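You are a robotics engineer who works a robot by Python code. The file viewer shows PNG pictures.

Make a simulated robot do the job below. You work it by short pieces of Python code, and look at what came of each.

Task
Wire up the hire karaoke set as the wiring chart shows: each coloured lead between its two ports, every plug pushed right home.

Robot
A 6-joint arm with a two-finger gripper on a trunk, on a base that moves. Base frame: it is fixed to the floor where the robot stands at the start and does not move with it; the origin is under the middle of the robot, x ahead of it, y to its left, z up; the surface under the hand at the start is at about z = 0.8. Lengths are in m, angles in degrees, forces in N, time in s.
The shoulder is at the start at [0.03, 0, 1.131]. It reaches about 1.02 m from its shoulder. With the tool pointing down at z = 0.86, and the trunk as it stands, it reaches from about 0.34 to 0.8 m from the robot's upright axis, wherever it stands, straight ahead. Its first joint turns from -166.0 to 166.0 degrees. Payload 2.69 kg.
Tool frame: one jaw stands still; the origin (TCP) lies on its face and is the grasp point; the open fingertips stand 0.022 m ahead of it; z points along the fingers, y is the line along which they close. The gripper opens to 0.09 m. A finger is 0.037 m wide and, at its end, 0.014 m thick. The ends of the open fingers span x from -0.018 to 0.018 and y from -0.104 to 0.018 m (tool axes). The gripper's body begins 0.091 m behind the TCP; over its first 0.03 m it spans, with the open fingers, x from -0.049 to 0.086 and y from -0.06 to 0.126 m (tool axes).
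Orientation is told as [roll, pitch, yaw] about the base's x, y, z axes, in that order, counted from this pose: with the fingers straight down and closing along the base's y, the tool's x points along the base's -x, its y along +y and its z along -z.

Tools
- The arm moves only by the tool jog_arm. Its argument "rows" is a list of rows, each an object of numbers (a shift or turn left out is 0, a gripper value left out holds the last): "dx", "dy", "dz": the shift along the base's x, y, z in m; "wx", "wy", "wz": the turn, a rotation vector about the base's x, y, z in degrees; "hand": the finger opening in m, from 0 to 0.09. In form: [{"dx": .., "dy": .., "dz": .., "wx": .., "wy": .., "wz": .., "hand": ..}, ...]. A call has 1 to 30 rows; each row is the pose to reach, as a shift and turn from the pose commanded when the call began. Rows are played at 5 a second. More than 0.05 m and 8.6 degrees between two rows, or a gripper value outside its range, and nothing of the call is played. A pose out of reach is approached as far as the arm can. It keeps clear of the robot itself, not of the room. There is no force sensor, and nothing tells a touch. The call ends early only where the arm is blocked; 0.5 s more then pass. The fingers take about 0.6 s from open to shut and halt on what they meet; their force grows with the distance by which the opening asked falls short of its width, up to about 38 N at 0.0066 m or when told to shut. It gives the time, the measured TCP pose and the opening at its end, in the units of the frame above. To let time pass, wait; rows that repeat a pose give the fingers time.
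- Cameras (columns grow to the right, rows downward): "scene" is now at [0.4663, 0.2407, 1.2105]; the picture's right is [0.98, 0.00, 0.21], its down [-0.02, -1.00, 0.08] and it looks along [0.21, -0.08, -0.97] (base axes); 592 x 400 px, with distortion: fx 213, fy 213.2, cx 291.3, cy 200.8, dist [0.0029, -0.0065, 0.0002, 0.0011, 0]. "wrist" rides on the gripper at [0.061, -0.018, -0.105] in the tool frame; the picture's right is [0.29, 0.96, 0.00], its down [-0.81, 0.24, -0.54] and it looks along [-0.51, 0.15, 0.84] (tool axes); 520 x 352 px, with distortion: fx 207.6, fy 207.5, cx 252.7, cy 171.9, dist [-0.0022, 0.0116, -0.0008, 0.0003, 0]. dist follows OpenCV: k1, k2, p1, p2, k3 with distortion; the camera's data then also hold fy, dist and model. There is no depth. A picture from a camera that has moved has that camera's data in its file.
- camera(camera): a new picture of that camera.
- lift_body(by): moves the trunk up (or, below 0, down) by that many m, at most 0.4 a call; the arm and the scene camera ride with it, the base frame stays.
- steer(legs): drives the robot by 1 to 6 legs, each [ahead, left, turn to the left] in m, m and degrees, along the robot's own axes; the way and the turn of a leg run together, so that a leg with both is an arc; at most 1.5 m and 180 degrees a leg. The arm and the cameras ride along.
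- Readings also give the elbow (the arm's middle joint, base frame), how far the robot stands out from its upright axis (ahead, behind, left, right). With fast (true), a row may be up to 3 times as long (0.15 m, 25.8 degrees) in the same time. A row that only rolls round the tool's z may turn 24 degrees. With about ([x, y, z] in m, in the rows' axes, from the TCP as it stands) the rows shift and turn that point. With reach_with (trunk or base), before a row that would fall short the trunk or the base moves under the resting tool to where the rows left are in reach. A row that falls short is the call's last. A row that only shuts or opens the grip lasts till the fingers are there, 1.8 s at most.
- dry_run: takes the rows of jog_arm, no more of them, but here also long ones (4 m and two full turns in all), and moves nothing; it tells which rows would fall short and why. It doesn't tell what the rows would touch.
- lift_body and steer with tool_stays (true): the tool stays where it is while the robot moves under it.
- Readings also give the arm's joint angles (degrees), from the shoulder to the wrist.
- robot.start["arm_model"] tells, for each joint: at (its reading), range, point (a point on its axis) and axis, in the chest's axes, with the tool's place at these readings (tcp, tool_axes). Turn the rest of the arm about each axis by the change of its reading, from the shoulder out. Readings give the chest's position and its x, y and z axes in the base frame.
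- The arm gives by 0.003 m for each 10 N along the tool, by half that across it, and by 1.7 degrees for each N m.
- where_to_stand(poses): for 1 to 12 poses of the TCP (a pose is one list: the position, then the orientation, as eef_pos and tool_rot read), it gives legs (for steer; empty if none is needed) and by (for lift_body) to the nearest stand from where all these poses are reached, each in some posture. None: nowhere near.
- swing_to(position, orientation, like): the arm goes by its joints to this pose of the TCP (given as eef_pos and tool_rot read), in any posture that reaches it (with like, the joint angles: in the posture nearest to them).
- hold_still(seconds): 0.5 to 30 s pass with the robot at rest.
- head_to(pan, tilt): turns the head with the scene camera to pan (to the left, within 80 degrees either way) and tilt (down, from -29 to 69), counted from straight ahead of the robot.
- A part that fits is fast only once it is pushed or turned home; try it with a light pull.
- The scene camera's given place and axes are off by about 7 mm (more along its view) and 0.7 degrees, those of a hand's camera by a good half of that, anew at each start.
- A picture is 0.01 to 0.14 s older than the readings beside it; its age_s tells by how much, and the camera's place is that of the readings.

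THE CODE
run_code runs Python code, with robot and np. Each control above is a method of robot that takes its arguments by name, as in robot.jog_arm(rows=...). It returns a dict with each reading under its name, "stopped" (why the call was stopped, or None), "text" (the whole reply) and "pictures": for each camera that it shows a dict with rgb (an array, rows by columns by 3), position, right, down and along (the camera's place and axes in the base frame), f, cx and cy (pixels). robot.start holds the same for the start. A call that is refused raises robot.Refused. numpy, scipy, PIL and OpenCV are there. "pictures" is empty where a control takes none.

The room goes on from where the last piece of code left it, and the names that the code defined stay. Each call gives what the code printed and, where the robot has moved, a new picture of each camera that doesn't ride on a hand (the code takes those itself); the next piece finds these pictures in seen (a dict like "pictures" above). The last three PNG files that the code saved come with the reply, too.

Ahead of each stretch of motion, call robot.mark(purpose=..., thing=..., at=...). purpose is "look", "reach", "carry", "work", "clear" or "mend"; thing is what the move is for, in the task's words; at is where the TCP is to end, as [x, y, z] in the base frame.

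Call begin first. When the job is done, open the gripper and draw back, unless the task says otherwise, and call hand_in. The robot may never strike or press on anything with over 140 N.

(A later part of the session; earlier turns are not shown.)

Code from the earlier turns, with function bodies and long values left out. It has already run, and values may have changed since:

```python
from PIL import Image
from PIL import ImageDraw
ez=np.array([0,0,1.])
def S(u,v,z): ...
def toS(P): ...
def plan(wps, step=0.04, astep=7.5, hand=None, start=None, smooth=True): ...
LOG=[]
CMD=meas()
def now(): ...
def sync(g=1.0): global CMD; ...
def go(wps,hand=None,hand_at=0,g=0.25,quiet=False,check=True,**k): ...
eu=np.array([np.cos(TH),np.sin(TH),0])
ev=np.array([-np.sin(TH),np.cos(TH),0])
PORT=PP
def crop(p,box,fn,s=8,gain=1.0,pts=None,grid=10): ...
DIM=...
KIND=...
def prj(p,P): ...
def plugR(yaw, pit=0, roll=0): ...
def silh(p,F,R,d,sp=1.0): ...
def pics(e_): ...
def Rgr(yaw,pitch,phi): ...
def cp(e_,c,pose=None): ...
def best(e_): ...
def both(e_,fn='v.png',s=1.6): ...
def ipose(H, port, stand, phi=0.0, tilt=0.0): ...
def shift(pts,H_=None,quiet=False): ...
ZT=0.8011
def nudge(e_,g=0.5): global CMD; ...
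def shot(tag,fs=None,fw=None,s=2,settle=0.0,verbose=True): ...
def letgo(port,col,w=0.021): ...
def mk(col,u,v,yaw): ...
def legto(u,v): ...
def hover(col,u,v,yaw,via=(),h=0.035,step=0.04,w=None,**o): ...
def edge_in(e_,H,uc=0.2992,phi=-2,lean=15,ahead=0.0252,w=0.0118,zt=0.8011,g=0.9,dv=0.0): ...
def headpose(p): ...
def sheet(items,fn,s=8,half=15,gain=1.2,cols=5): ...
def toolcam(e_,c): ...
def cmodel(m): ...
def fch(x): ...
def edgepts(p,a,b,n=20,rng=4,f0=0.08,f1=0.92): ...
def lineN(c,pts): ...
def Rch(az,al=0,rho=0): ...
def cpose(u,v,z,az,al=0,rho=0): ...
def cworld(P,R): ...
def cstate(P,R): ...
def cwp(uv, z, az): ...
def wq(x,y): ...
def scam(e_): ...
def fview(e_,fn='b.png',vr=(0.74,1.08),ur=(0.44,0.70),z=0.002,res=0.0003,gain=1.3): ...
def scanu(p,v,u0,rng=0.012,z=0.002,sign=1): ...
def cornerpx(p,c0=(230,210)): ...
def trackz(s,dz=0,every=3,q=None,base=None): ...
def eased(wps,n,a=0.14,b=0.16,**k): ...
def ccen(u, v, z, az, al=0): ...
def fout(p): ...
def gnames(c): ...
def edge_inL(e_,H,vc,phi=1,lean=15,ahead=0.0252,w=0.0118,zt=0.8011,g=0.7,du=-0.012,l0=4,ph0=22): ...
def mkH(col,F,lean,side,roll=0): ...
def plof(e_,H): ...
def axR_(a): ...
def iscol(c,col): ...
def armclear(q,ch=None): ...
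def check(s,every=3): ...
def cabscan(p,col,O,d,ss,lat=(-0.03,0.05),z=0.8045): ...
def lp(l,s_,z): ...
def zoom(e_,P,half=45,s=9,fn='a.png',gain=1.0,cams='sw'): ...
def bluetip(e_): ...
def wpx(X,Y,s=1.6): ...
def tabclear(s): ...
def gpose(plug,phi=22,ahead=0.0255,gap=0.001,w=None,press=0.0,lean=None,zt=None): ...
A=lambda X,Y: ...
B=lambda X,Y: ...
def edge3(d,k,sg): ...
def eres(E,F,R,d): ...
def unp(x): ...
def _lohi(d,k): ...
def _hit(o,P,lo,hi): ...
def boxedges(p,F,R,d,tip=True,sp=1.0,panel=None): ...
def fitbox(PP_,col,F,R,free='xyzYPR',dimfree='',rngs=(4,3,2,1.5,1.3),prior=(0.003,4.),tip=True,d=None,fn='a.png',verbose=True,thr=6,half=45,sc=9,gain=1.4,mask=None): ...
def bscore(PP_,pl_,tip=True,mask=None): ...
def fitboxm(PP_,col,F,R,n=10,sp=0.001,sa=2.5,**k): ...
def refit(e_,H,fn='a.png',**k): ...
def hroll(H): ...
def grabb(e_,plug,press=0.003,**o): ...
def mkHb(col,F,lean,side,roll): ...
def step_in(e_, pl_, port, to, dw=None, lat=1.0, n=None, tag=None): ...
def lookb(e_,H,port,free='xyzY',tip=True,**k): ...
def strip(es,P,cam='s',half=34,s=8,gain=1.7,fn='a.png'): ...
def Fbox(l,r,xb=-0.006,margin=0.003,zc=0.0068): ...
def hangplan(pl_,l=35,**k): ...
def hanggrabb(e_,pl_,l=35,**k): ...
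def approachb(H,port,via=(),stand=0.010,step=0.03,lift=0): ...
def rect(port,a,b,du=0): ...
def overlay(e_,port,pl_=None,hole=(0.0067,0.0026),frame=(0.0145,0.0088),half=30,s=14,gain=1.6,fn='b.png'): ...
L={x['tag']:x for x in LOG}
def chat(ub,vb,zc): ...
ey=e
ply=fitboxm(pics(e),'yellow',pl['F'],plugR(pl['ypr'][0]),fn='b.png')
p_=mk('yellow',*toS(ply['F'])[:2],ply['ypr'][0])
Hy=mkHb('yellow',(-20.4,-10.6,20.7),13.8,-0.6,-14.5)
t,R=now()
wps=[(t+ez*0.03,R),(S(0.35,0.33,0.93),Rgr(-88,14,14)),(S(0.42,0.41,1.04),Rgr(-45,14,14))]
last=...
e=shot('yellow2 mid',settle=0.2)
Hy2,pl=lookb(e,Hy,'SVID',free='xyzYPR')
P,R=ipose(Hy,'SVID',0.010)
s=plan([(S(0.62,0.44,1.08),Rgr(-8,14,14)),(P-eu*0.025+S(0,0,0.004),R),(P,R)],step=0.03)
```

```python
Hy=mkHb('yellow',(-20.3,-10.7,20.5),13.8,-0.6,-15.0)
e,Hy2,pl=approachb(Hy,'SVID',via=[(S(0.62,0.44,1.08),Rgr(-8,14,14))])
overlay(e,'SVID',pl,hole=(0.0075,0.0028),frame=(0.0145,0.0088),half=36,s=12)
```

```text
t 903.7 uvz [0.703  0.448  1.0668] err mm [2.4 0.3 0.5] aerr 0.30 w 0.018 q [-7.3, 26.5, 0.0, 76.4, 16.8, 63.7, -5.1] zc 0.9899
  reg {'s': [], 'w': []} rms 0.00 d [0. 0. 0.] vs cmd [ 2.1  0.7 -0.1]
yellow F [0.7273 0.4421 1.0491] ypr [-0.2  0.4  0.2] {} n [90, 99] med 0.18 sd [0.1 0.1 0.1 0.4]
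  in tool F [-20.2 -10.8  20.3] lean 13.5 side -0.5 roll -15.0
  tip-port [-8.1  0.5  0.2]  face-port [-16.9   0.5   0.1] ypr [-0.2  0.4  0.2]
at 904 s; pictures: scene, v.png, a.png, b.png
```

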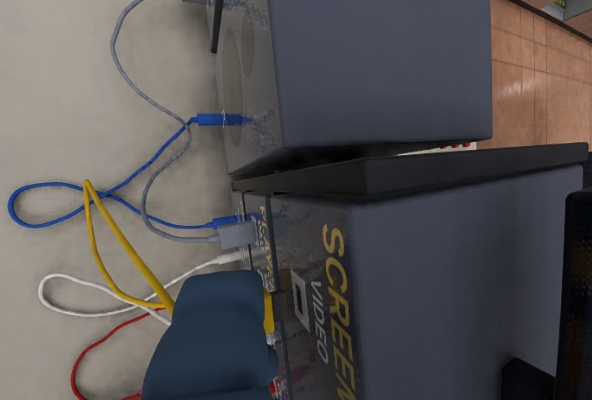

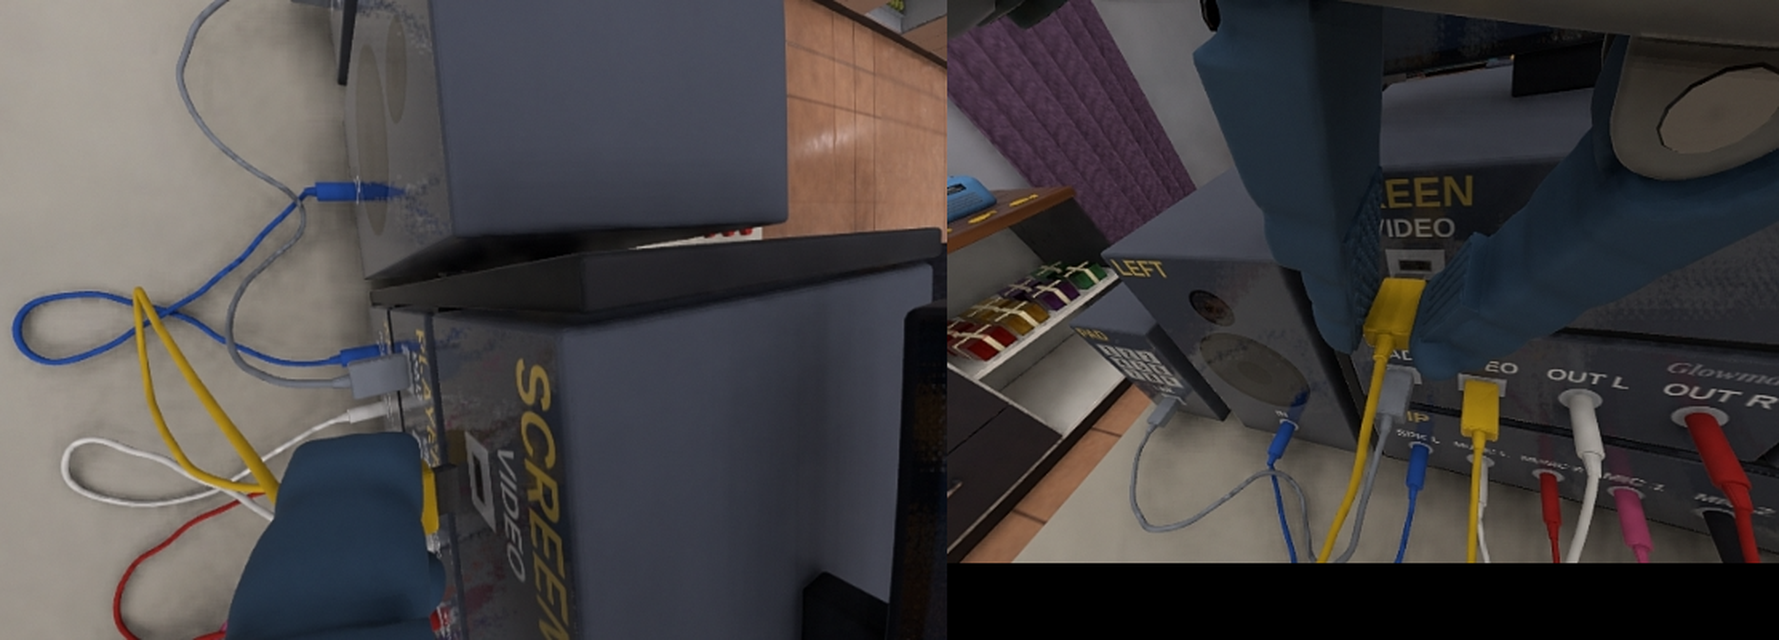

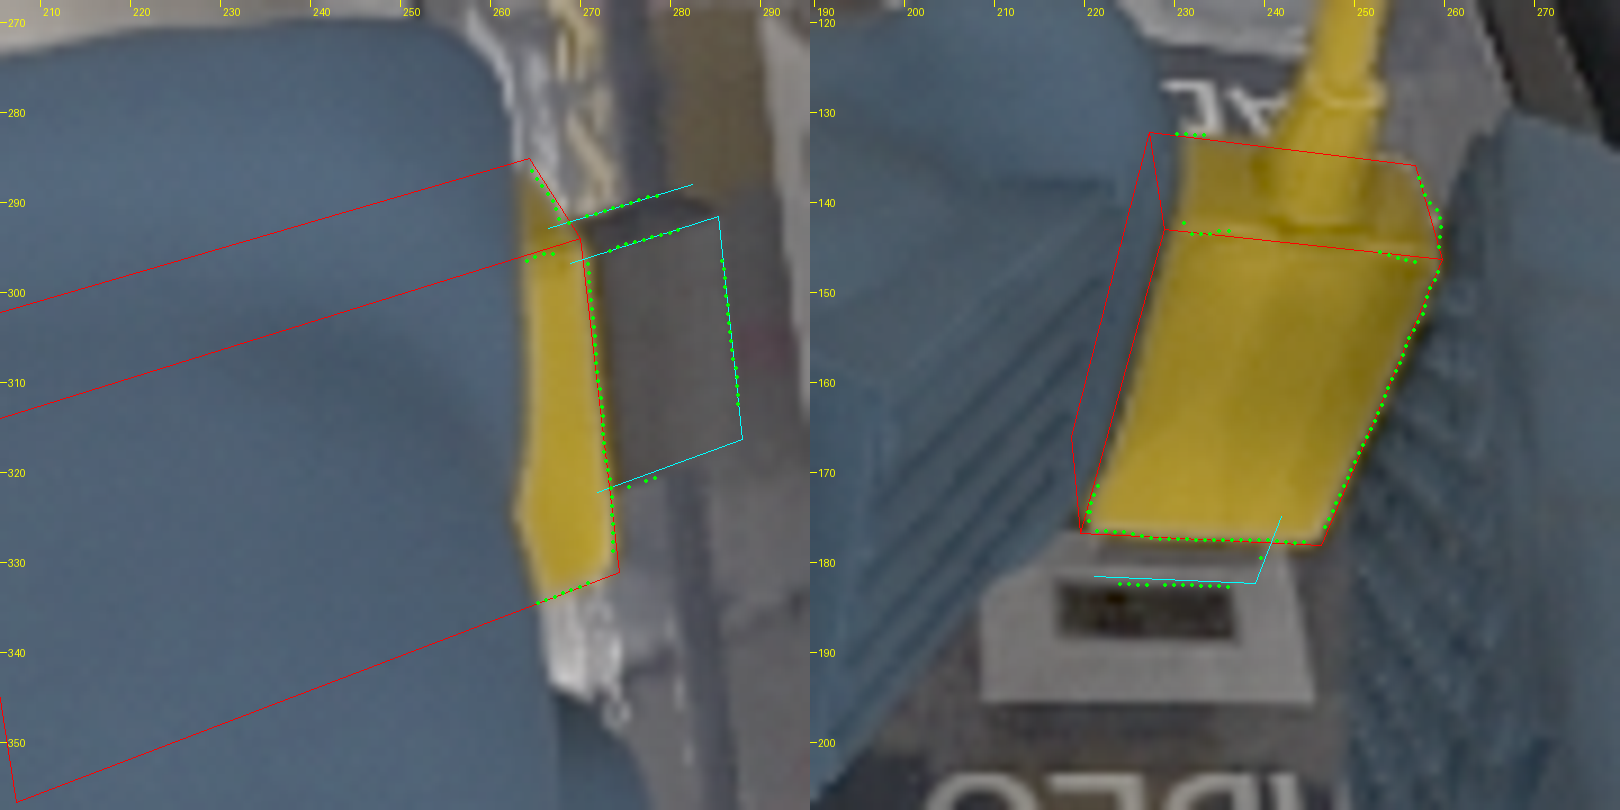

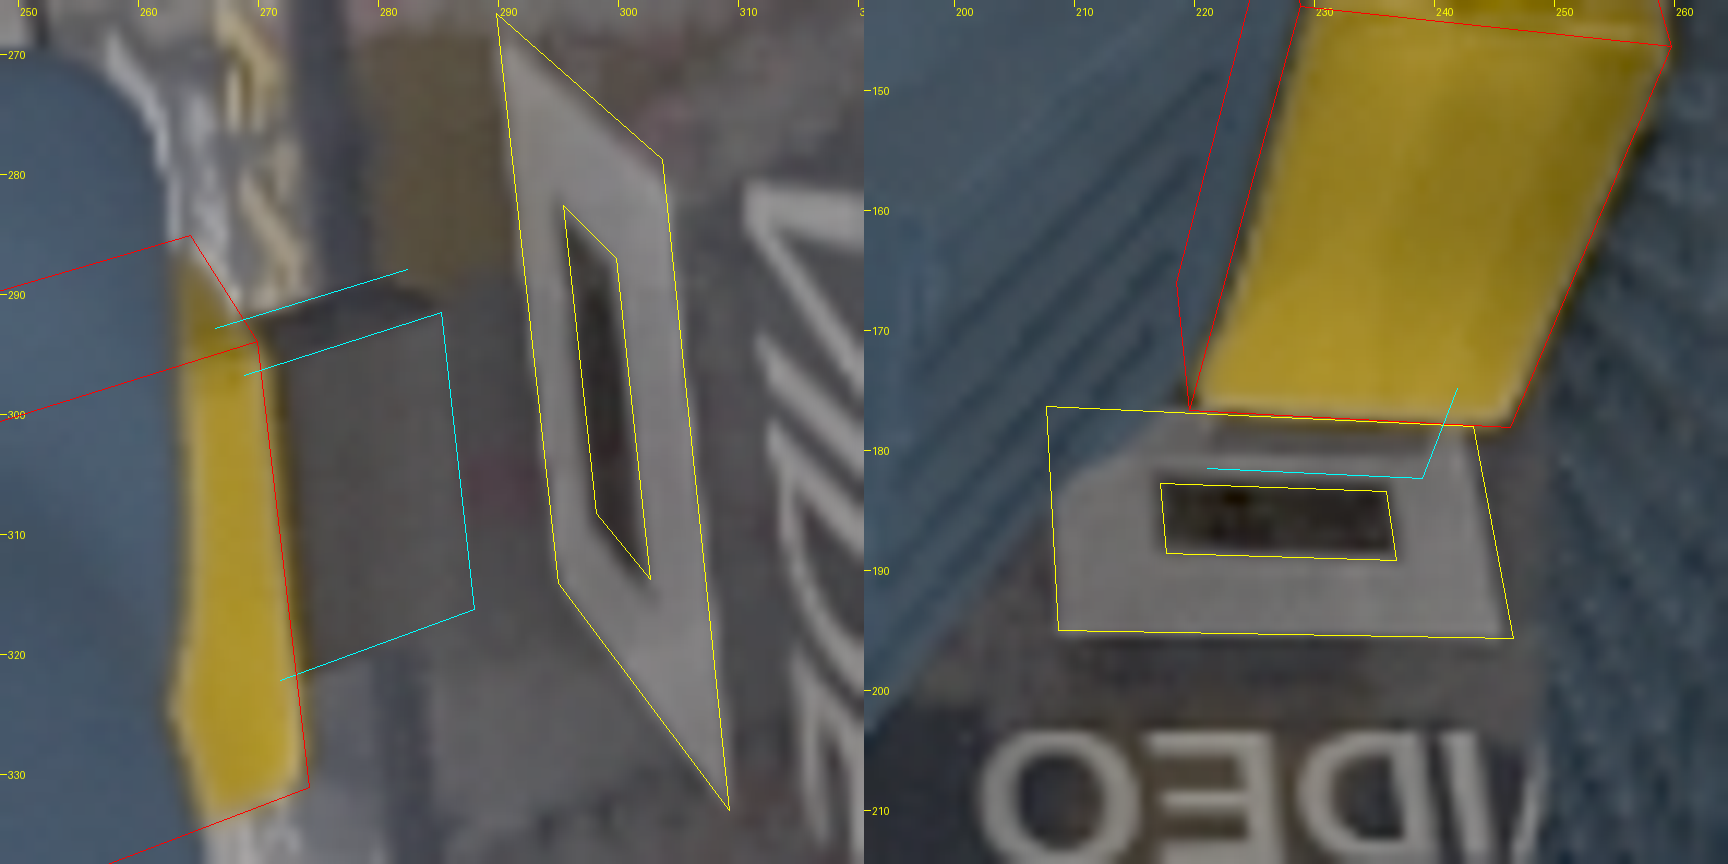

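```python
Hy=Hy2
e=step_in(e,pl,'SVID',-2.5,dw=(0,0,-0.9),n=2,lat=0.8)
Hy,pl=lookb(e,Hy,'SVID',free='xyz',fn=None); overlay(e,'SVID',pl,hole=(0.0075,0.0028),frame=(0.0145,0.0088),half=32,s=13)
```

```text
t 904.5 uvz [0.7072 0.4488 1.0668] err mm [0.8 0.9 0.6] aerr 0.33 w 0.018 q [-7.3, 27.1, 0.0, 75.3, 16.6, 64.0, -4.3] zc 0.9899
  reg {'s': [], 'w': []} rms 0.00 d [0. 0. 0.] vs cmd [0.9 1.4 1.2]
yellow F [0.7318 0.4428 1.0502] ypr [-0.7  0.3  0.3] {} n [93, 80] med 0.17 sd [0.1 0.1 0.1]
  in tool F [-20.2 -10.8  20.3] lean 13.5 side -0.5 roll -15.0
  tip-port [-3.6  1.1  1.2]  face-port [-12.4   1.2   1.2] ypr [-0.7  0.3  0.3]
at 905 s; pictures: scene, b.png
```

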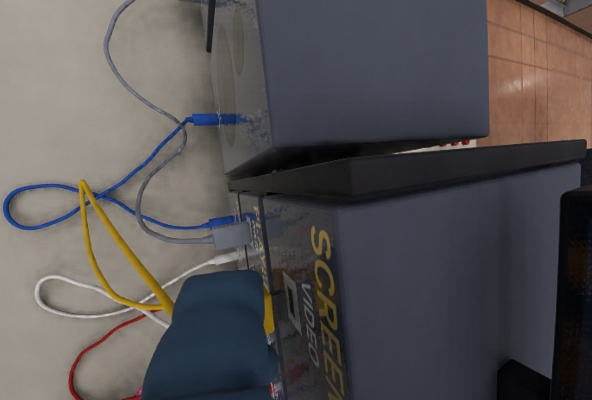

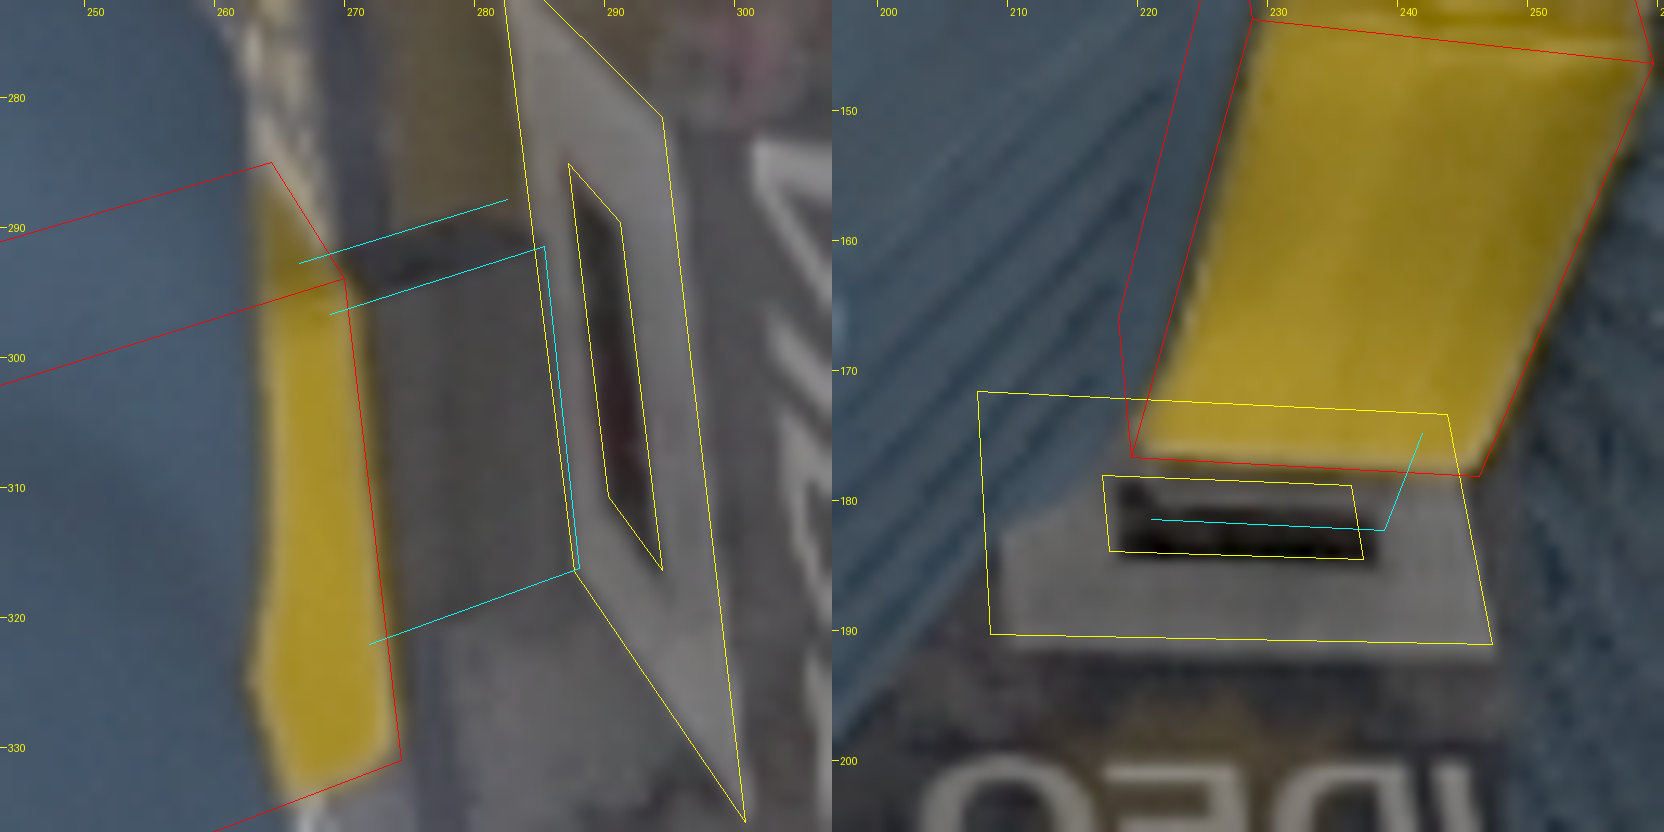

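```python
shift([(1.5,-0.4,-0.6),(4,-0.4,-0.6),(6.5,-0.4,-0.6),(8.5,-0.4,-0.6)])
e=shot('yellow in SVID'); Hy,pl=lookb(e,Hy,'SVID',free='xyzP',tip=False,fn=None); overlay(e,'SVID',pl,hole=(0.0075,0.0028),frame=(0.0145,0.0088),half=32,s=13)
```

```text
t 905.7 uvz [0.7137 0.4492 1.0675] err mm [-1.2  1.7  1.9] aerr 0.32 w 0.018 q [-7.4, 28.4, 0.0, 73.2, 16.4, 65.1, -3.9] zc 0.9903
  reg {'s': [], 'w': []} rms 0.00 d [0. 0. 0.] vs cmd [-1.7  1.3  0.9]
yellow F [0.7377 0.4424 1.0494] ypr [-0.8  1.9  0.2] {} n [53, 85] med 0.30 sd [0.1 0.1 0.2 0.8]
  in tool F [-20.3 -10.6  20.2] lean 11.8 side -0.1 roll -15.0
  tip-port [2.3 0.7 0.7]  face-port [-6.5  0.8  0.4] ypr [-0.8  1.9  0.2]
at 906 s; pictures: scene, b.png
```

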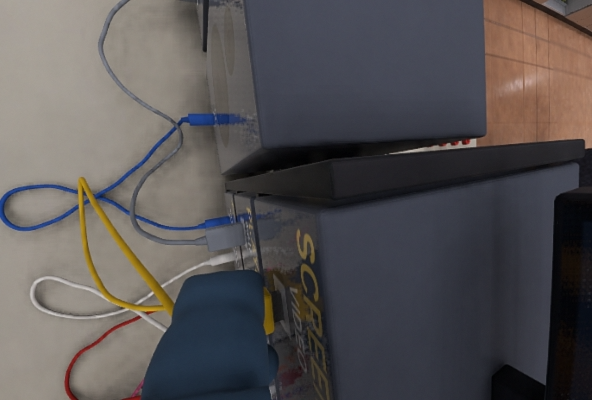

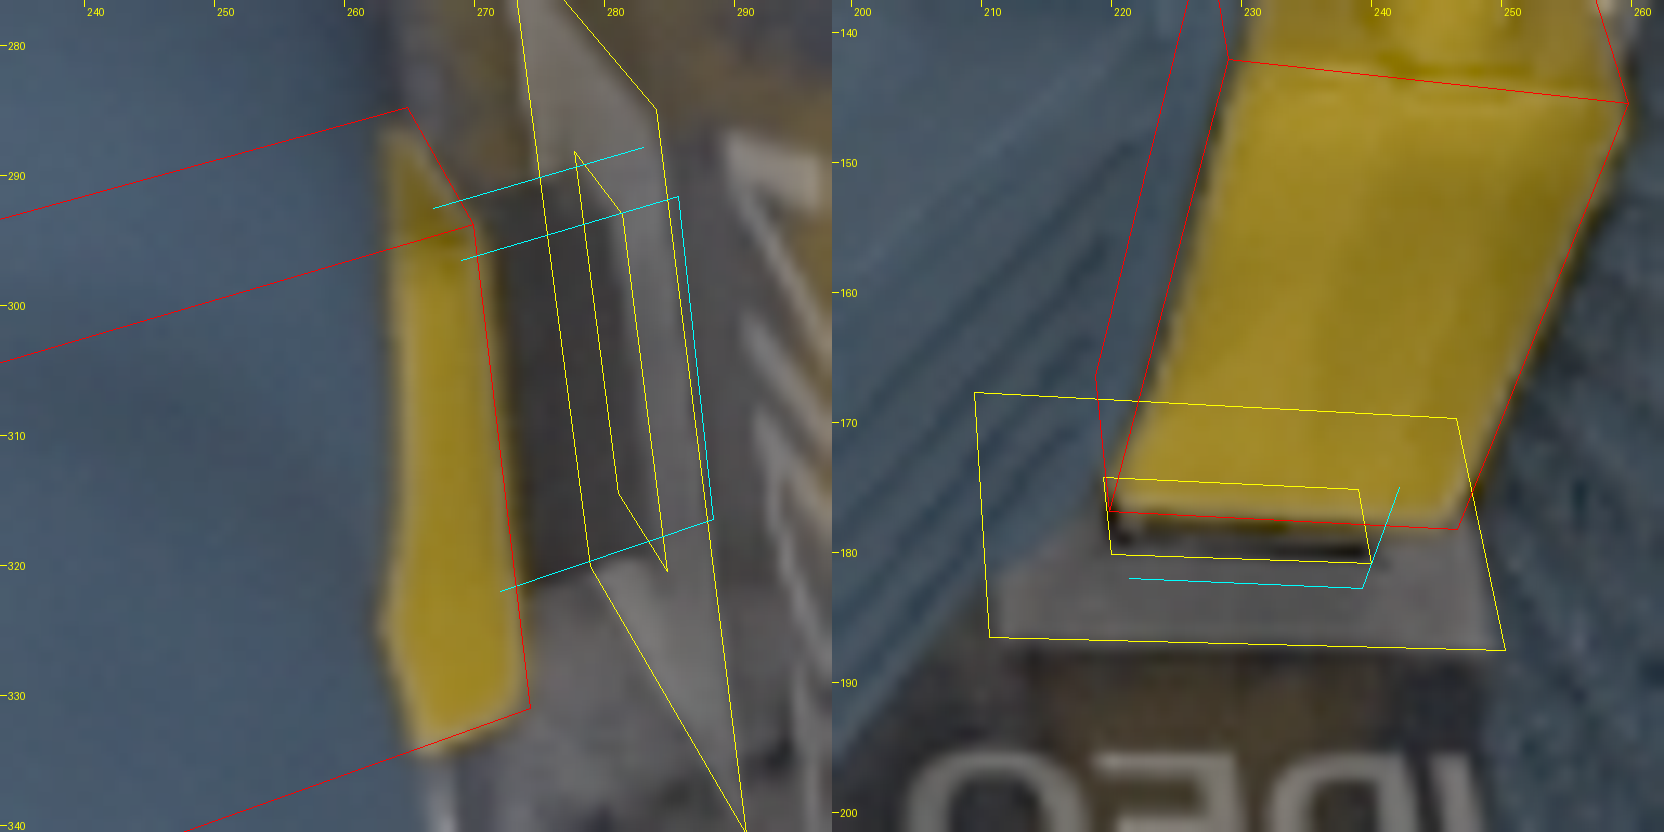

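```python
shift([(3,-0.3,-0.2),(6,-0.4,-0.3),(9,-0.4,-0.3),(9,-0.4,-0.3)])
e=shot('yellow pushed SVID'); Hy,pl=lookb(e,Hy,'SVID',free='xyzP',tip=False,fn=None); overlay(e,'SVID',pl,hole=(0.0075,0.0028),frame=(0.0145,0.0088),half=42,s=10); ep=e
strip([L['grey pushed2 LINK'],[x for x in LOG if x['tag']=='yellow pushed2 PVID'][-1],ep],PORT['LINK']-ev*0.012,half=44,s=6)
```

```text
t 906.5 uvz [0.7204 0.4478 1.0676] err mm [-3.4  0.7  2.3] aerr 0.70 w 0.018 q [-7.3, 29.9, 0.0, 70.9, 16.3, 66.4, -3.6] zc 0.9895
  reg {'s': [], 'w': []} rms 0.00 d [0. 0. 0.] vs cmd [-4.7  1.   1.8]
yellow F [0.7433 0.4416 1.05  ] ypr [-0.7  1.2  0.2] {} n [49, 85] med 0.20 sd [0.1 0.1 0.1 0.7]
  in tool F [-20.1 -10.6  20. ] lean 12.0 side -0.1 roll -15.0
  tip-port [ 7.9 -0.1  1.1]  face-port [-0.9 -0.   0.9] ypr [-0.7  1.2  0.2]
at 907 s; pictures: scene, b.png, a.png
```

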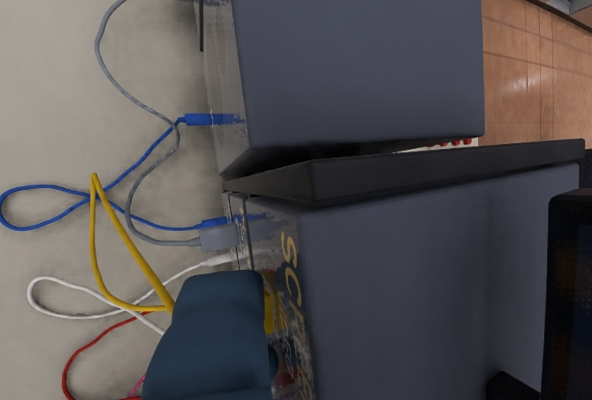

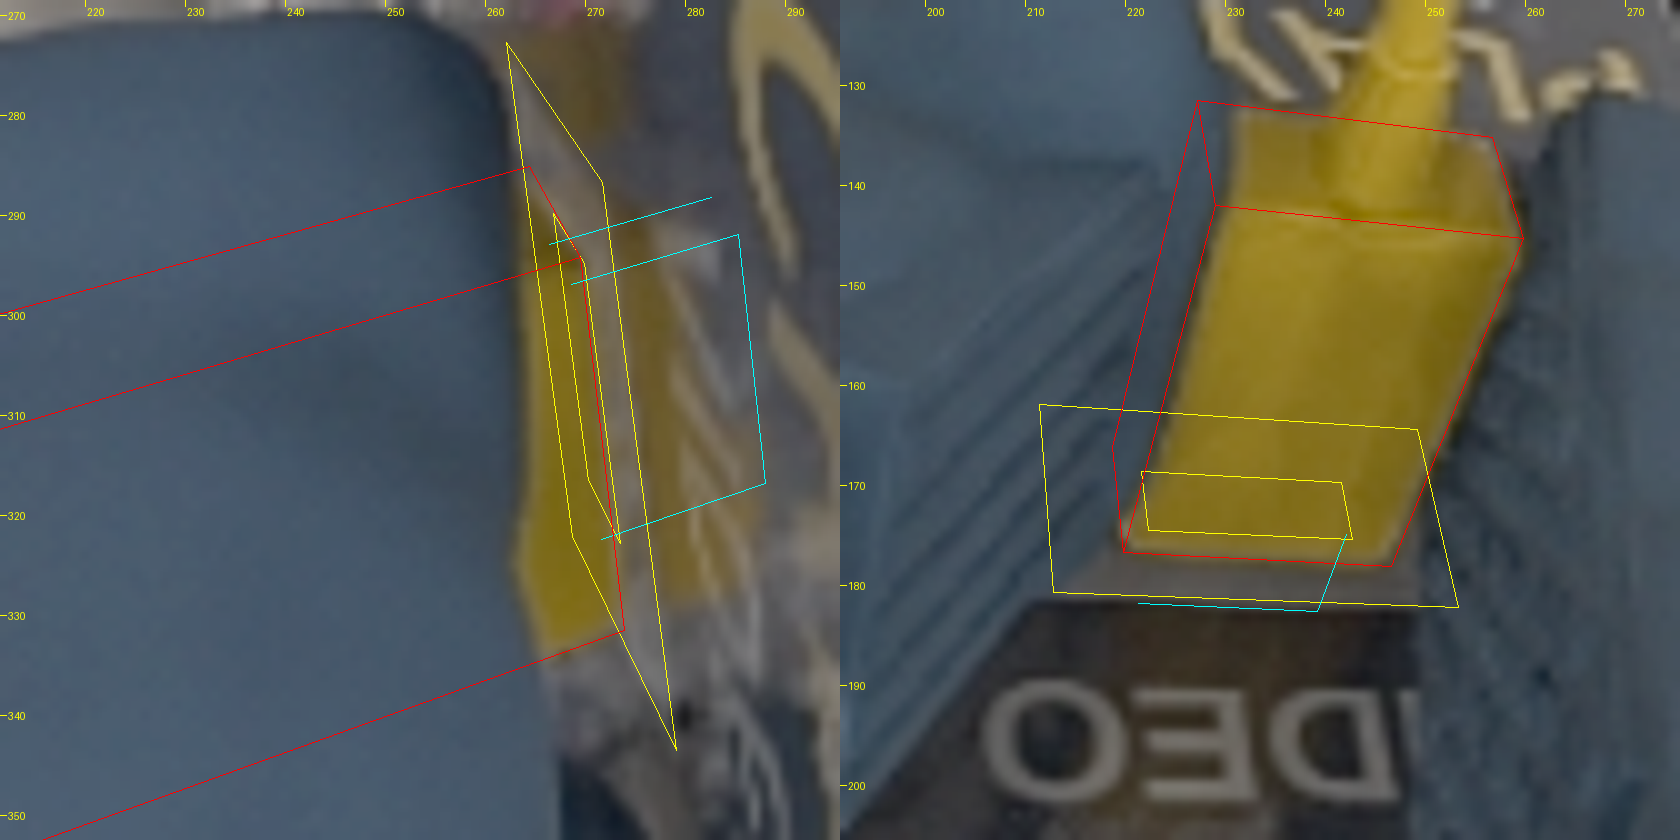

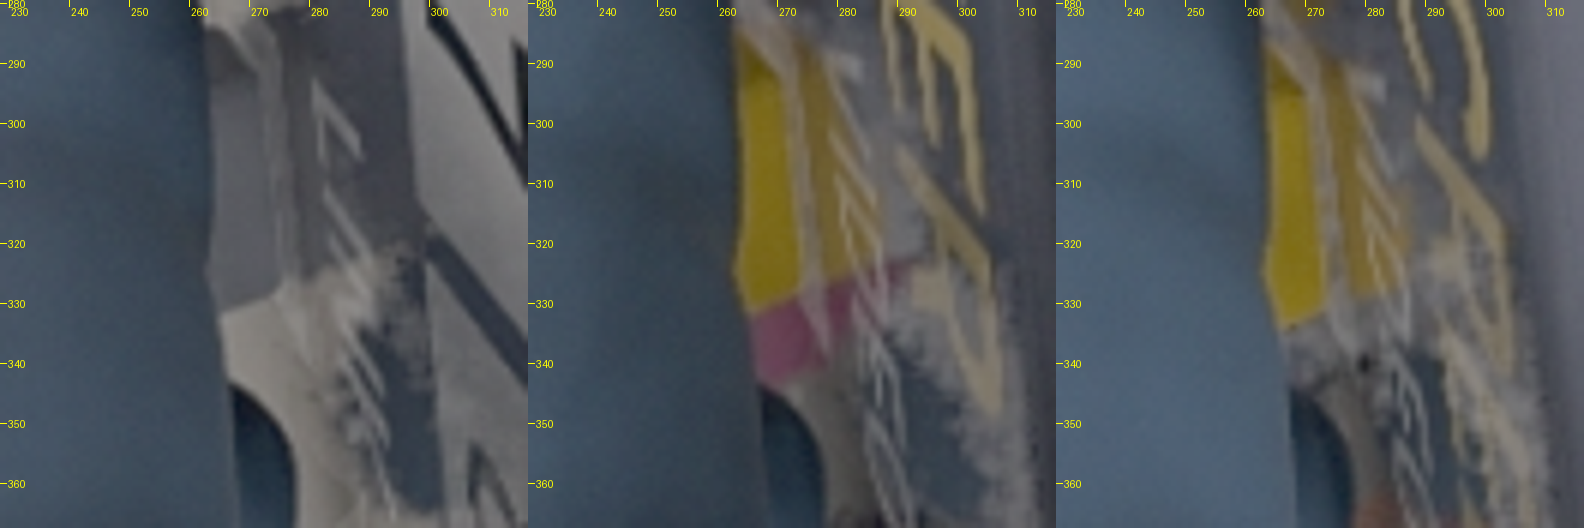

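```python
shift([(1.3,0,0),(2.5,0,0),(2.5,0,0)])
e=shot('yellow pushed2 SVID'); Hy,pl=lookb(e,Hy,'SVID',free='xyzP',tip=False,fn=None); ep2=e
d=(toS(best(e)[0])-toS(CMD[0]))*1000; b=d[0]-2.7
shift([(b*0.55,0,0),(b,0,0)])
e=shot('yellow eased SVID'); Hy,pl=lookb(e,Hy,'SVID',free='xyzP',tip=False,fn=None)
strip([ep,ep2,e],PORT['SVID'],half=30,s=9)
```

```text
t 907.3 uvz [0.7205 0.4478 1.0678] err mm [-5.8  0.7  2.5] aerr 1.01 w 0.018 q [-7.3, 30.4, 0.0, 70.1, 16.2, 67.1, -3.4] zc 0.9909
  reg {'s': [], 'w': []} rms 0.00 d [0. 0. 0.] vs cmd [-6.6  1.4  2.4]
yellow F [0.7438 0.4421 1.0503] ypr [-0.6  0.9  0.2] {} n [48, 83] med 0.20 sd [0.1 0.1 0.1 0.6]
  in tool F [-20.1 -10.6  20. ] lean 11.9 side -0.1 roll -15.0
  tip-port [8.4 0.4 1.4]  face-port [-0.4  0.5  1.3] ypr [-0.6  0.9  0.2]
t 908.1 uvz [0.7202 0.4476 1.0673] err mm [3.2 0.5 2. ] aerr 0.56 w 0.018 q [-7.3, 29.0, 0.0, 72.2, 16.6, 65.4, -4.2] zc 0.9904
  reg {'s': [], 'w': []} rms 0.00 d [0. 0. 0.] vs cmd [1.8 1.8 1.7]
yellow F [0.7432 0.4426 1.05  ] ypr [-0.5  1.8  0.3] {} n [48, 84] med 0.17 sd [0.1 0.1 0.1 0.6]
  in tool F [-20.1 -10.6  20.1] lean 12.0 side -0.1 roll -15.0
  tip-port [7.8 0.9 1.2]  face-port [-1.   1.   0.9] ypr [-0.5  1.8  0.3]
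at 908 s; pictures: scene, a.png
```

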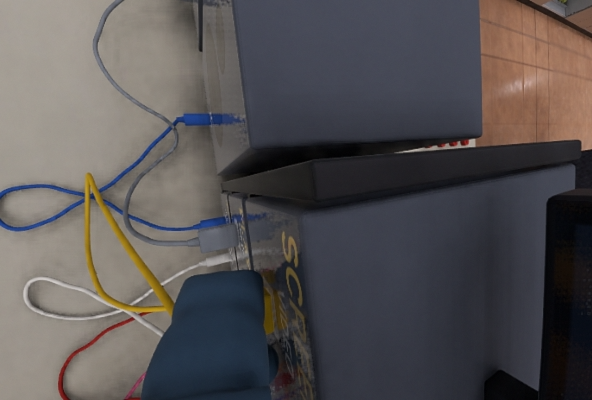

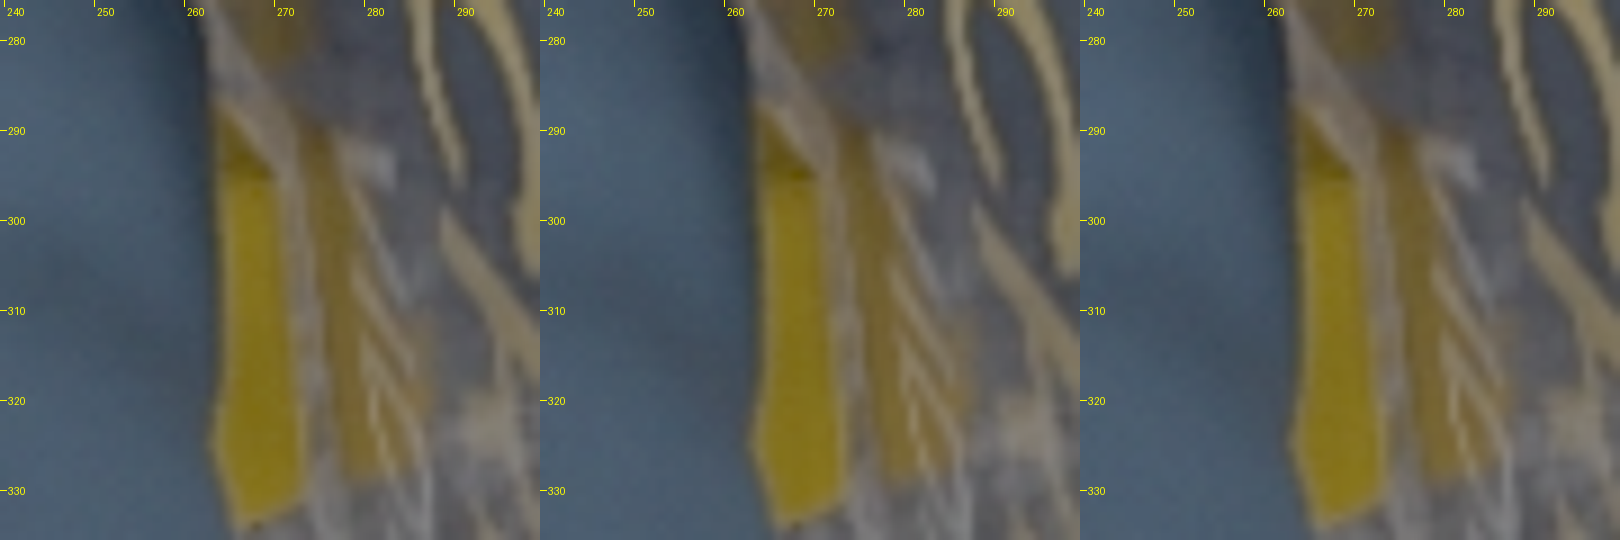

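```python
letgo('SVID','yellow',0.026)
t,R=now(); r0=(t-R[:,2]*0.03-eu*0.02,R); Pend,Rend=S(0.56,0.36,1.20),Rgr(-35,20,8)
wps=[r0,(Pend,Rend)]
s=plan(wps,step=0.035); check(s)
robot.mark(purpose='clear',thing='yellow plug in SCREEN VIDEO',at=Pend.tolist())
go(wps,step=0.035,hand=0.07,hand_at=0.5,g=0)
e=shot('final',settle=1.0); both(e)
Image.fromarray(e['s']['rgb']).resize((1776,1200),Image.LANCZOS).save('a.png'); Image.fromarray(e['w']['rgb']).rotate(180).resize((1560,1056),Image.LANCZOS).save('b.png')
```

```text
8 rows; hand ('stack', np.float64(0.085)) arm axis ('stack', np.float64(0.253)) q min [-7.  1.  0. 74. -5. 65. -4.] max [-6. 25.  0. 91. 16. 68. 36.] max step 8.0
t 911.6 uvz [0.5598 0.3602 1.202 ] err mm [-0.2  0.2  2. ] aerr 0.28 w 0.0704 q [-6.1, 1.0, 0.0, 90.6, -4.7, 67.2, 35.5] zc 0.9905
  reg {'s': [], 'w': []} rms 0.00 d [0. 0. 0.] vs cmd [0.5 0.6 2.3]
at 912 s; pictures: scene, v.png, a.png, b.png
```

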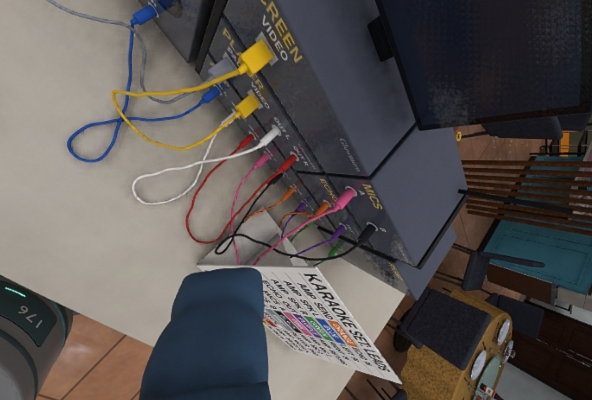

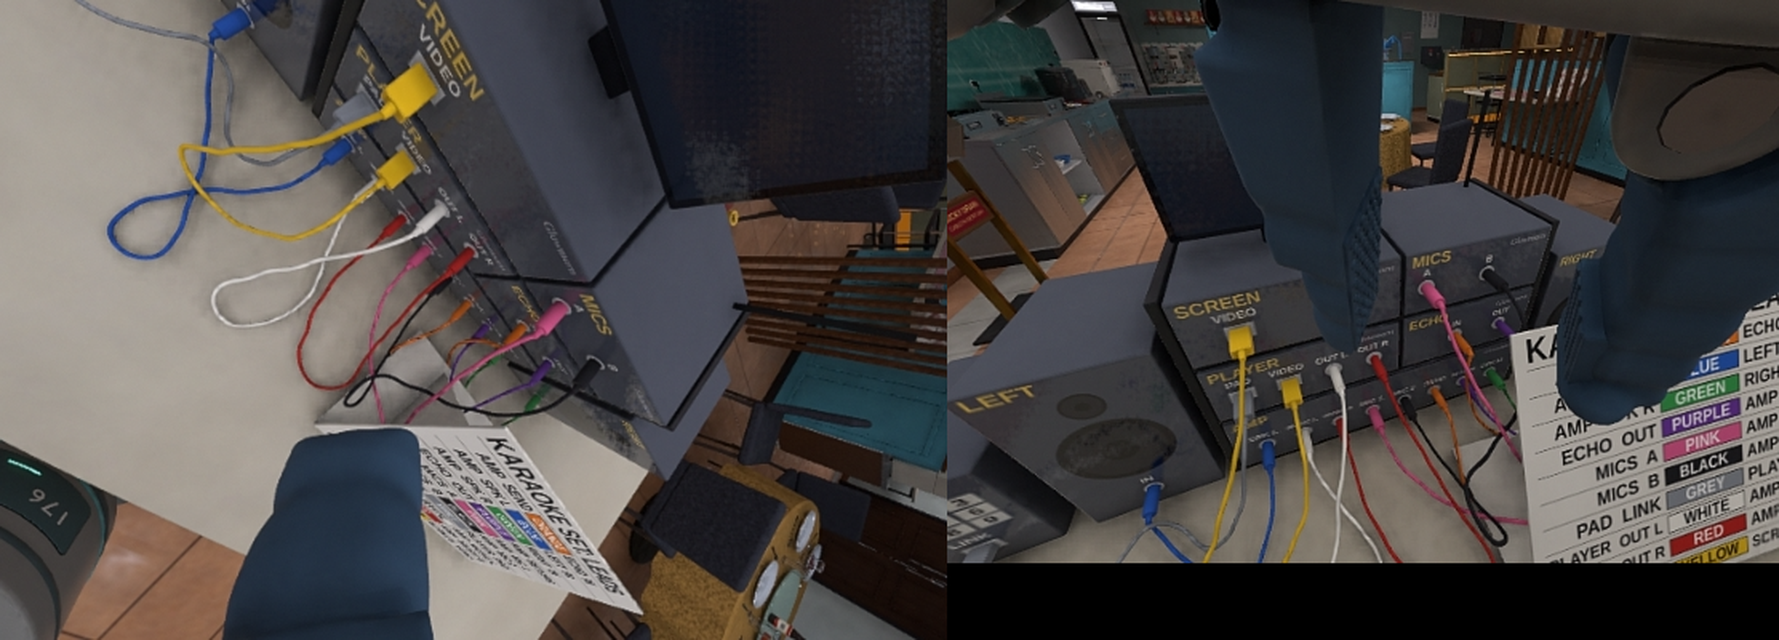

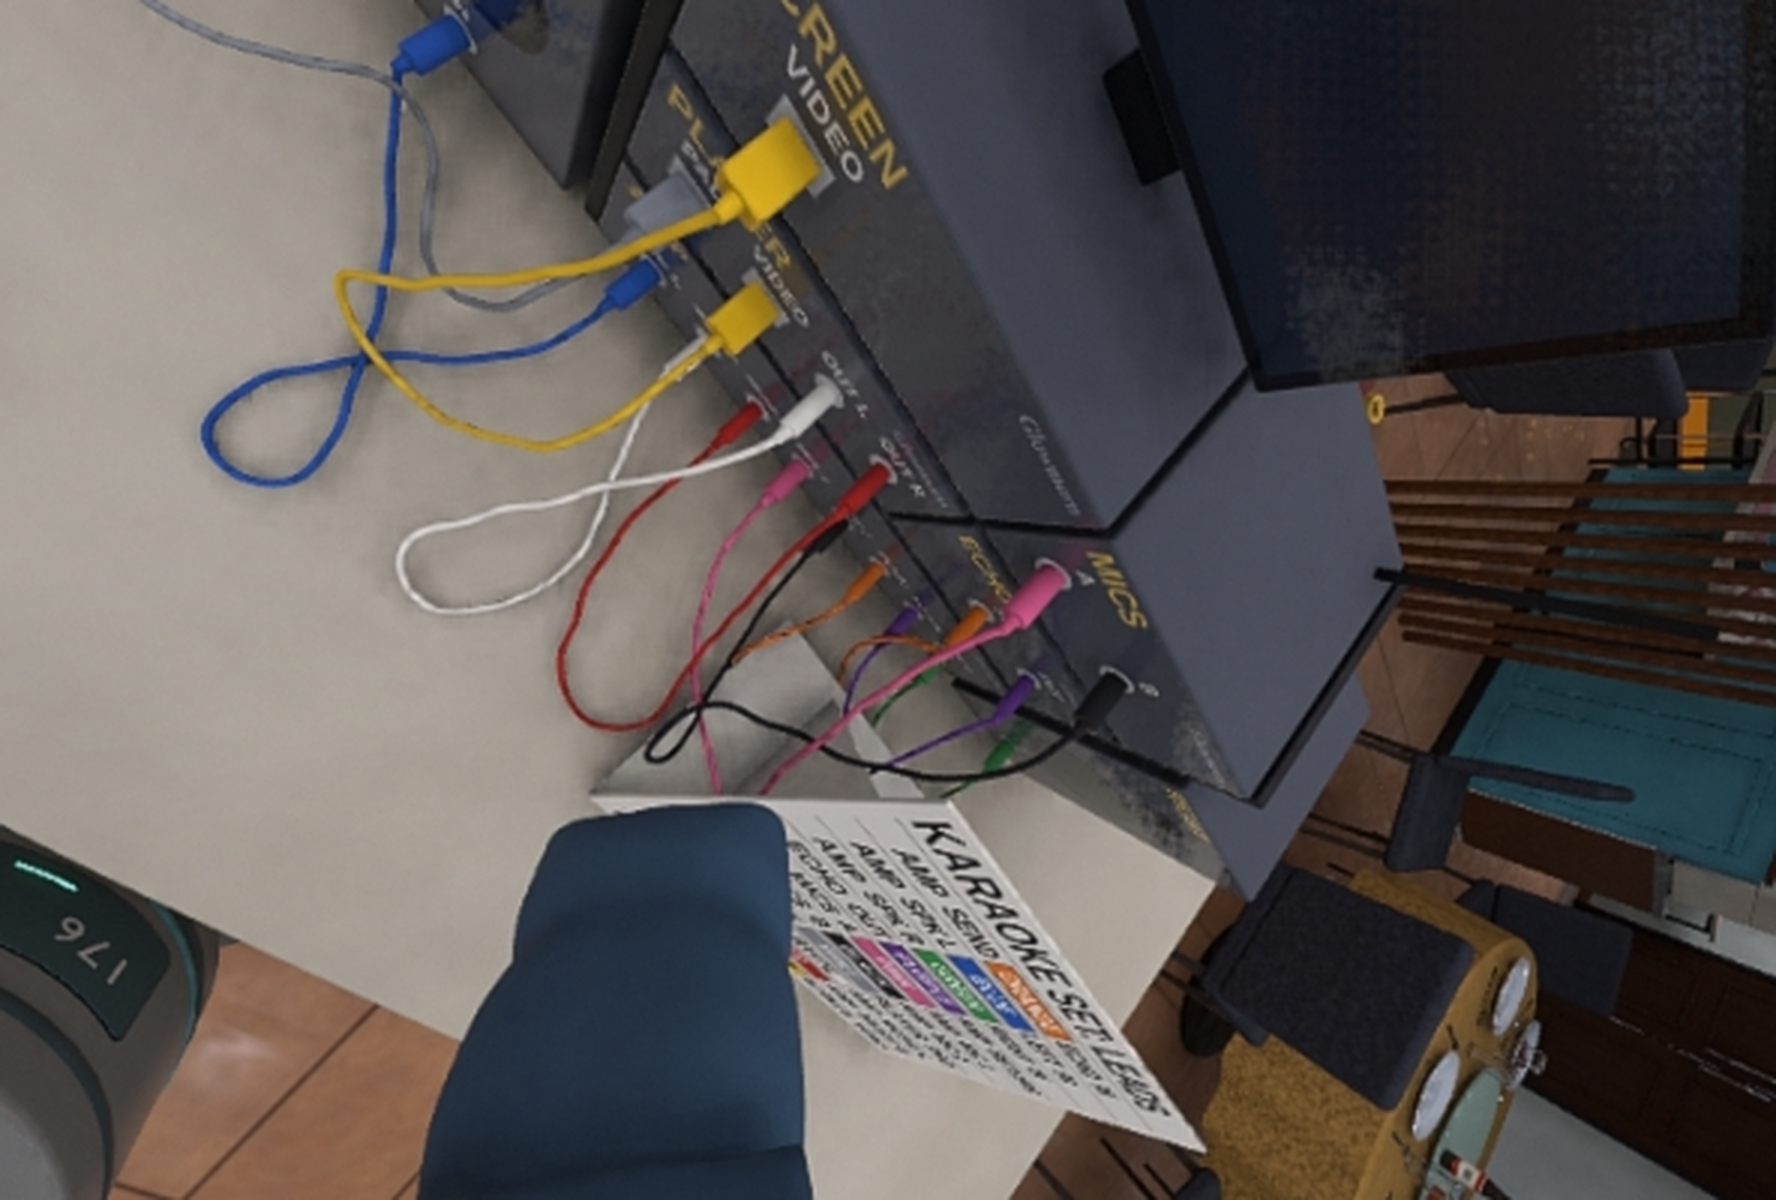

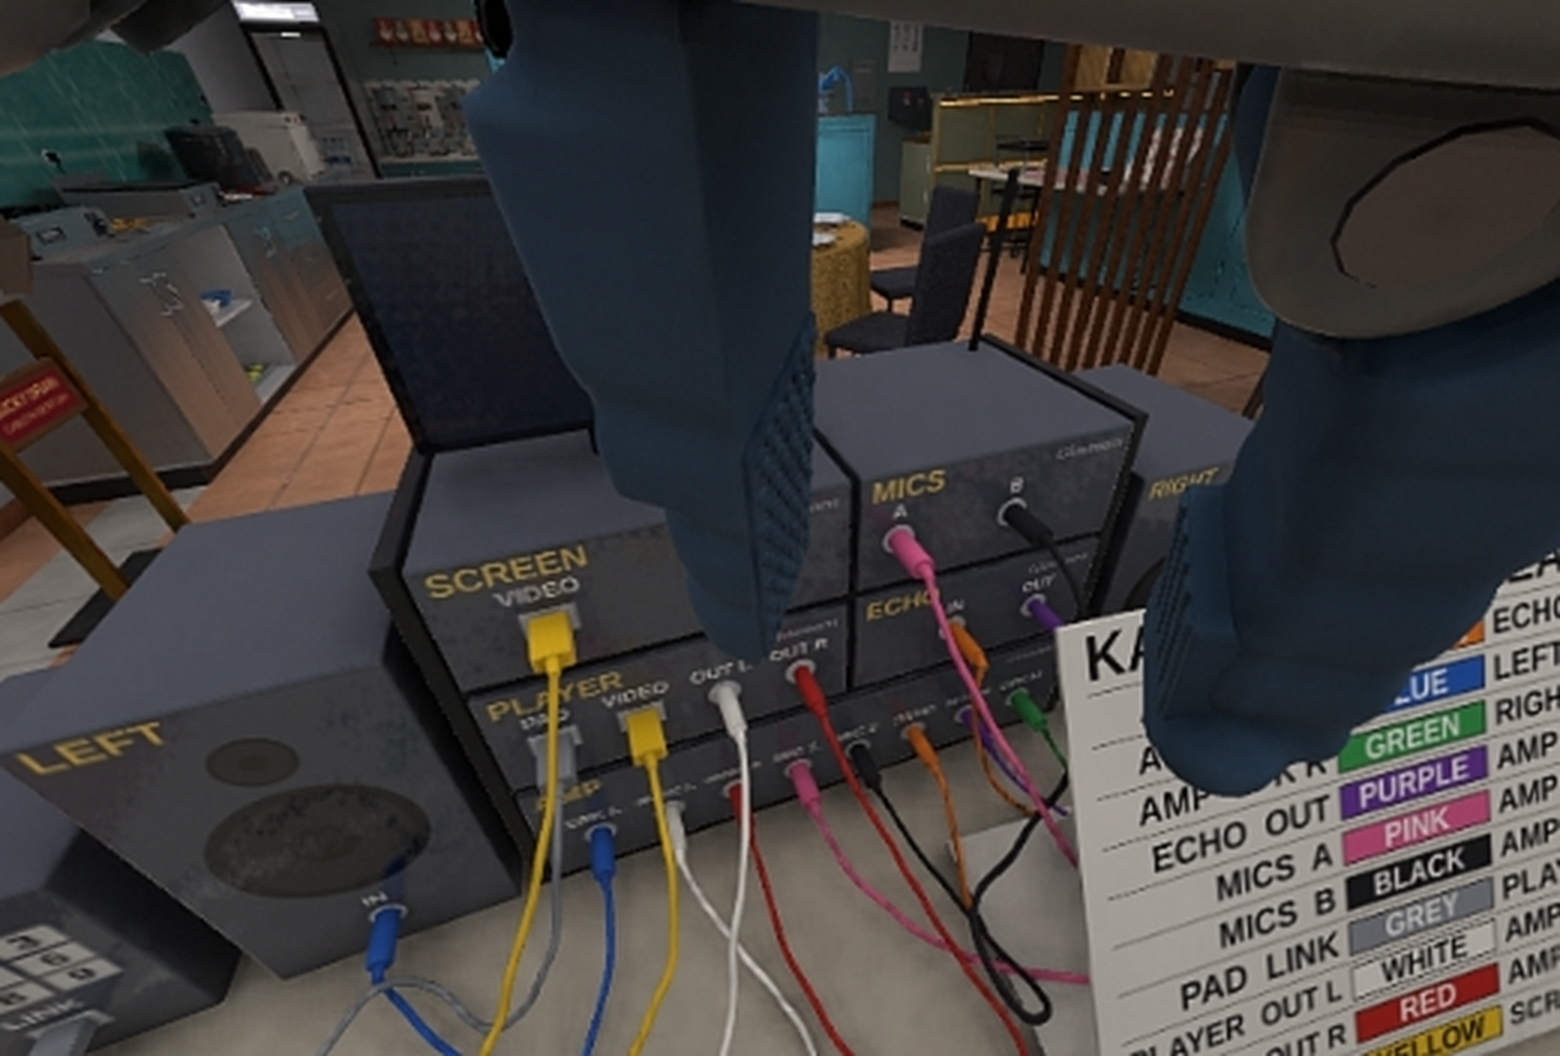

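```python
WIRE={'SEND':'orange','EIN':'orange','SPKL':'blue','LIN':'blue','SPKR':'green','RIN':'green','EOUT':'purple','RET':'purple','MICA':'pink','MIC1':'pink','MICB':'black','MIC2':'black','LINK':'grey','PPAD':'grey','OUTL':'white','MUSL':'white','OUTR':'red','MUSR':'red','PVID':'yellow','SVID':'yellow'}
L={x['tag']:x for x in LOG}
ims=[]
for port,col in WIRE.items():
    src_=L['final']; c='s'
    if port in('SPKR','MIC2','MUSL','PPAD','RET','SEND','EIN','RIN'): src_=L['yellow2 mid']
    if port=='LINK': src_=L['yellow mid']
    p=cp(src_,c); d=DIM[KIND[col]]; F=PORT[port]-eu*0.0004; _,hs=silh(p,F,plugR(0),d,50); q=prj(p,F-eu*0.015)[0]
    h_=int(max(12,1.05*213*0.03/np.linalg.norm(F-p['position'])*1.0)); sc_=max(1,int(round(170/h_)))
    I=crop(p,(int(q[0])-h_,int(q[1])-h_,int(q[0])+h_,int(q[1])+h_),None,sc_,1.5,[(np.r_[hs[0],hs[0][:1]],'cyan')],grid=0).resize((340,340),Image.LANCZOS); ImageDraw.Draw(I).text((4,4),port+' '+col,fill='yellow'); ims.append(I)
I=Image.new('RGB',(340*5,340*4))
for i,m in enumerate(ims): I.paste(m,((i%5)*340,(i//5)*340))
I.save('a.png')
```

```text
at 912 s; pictures: a.png
```

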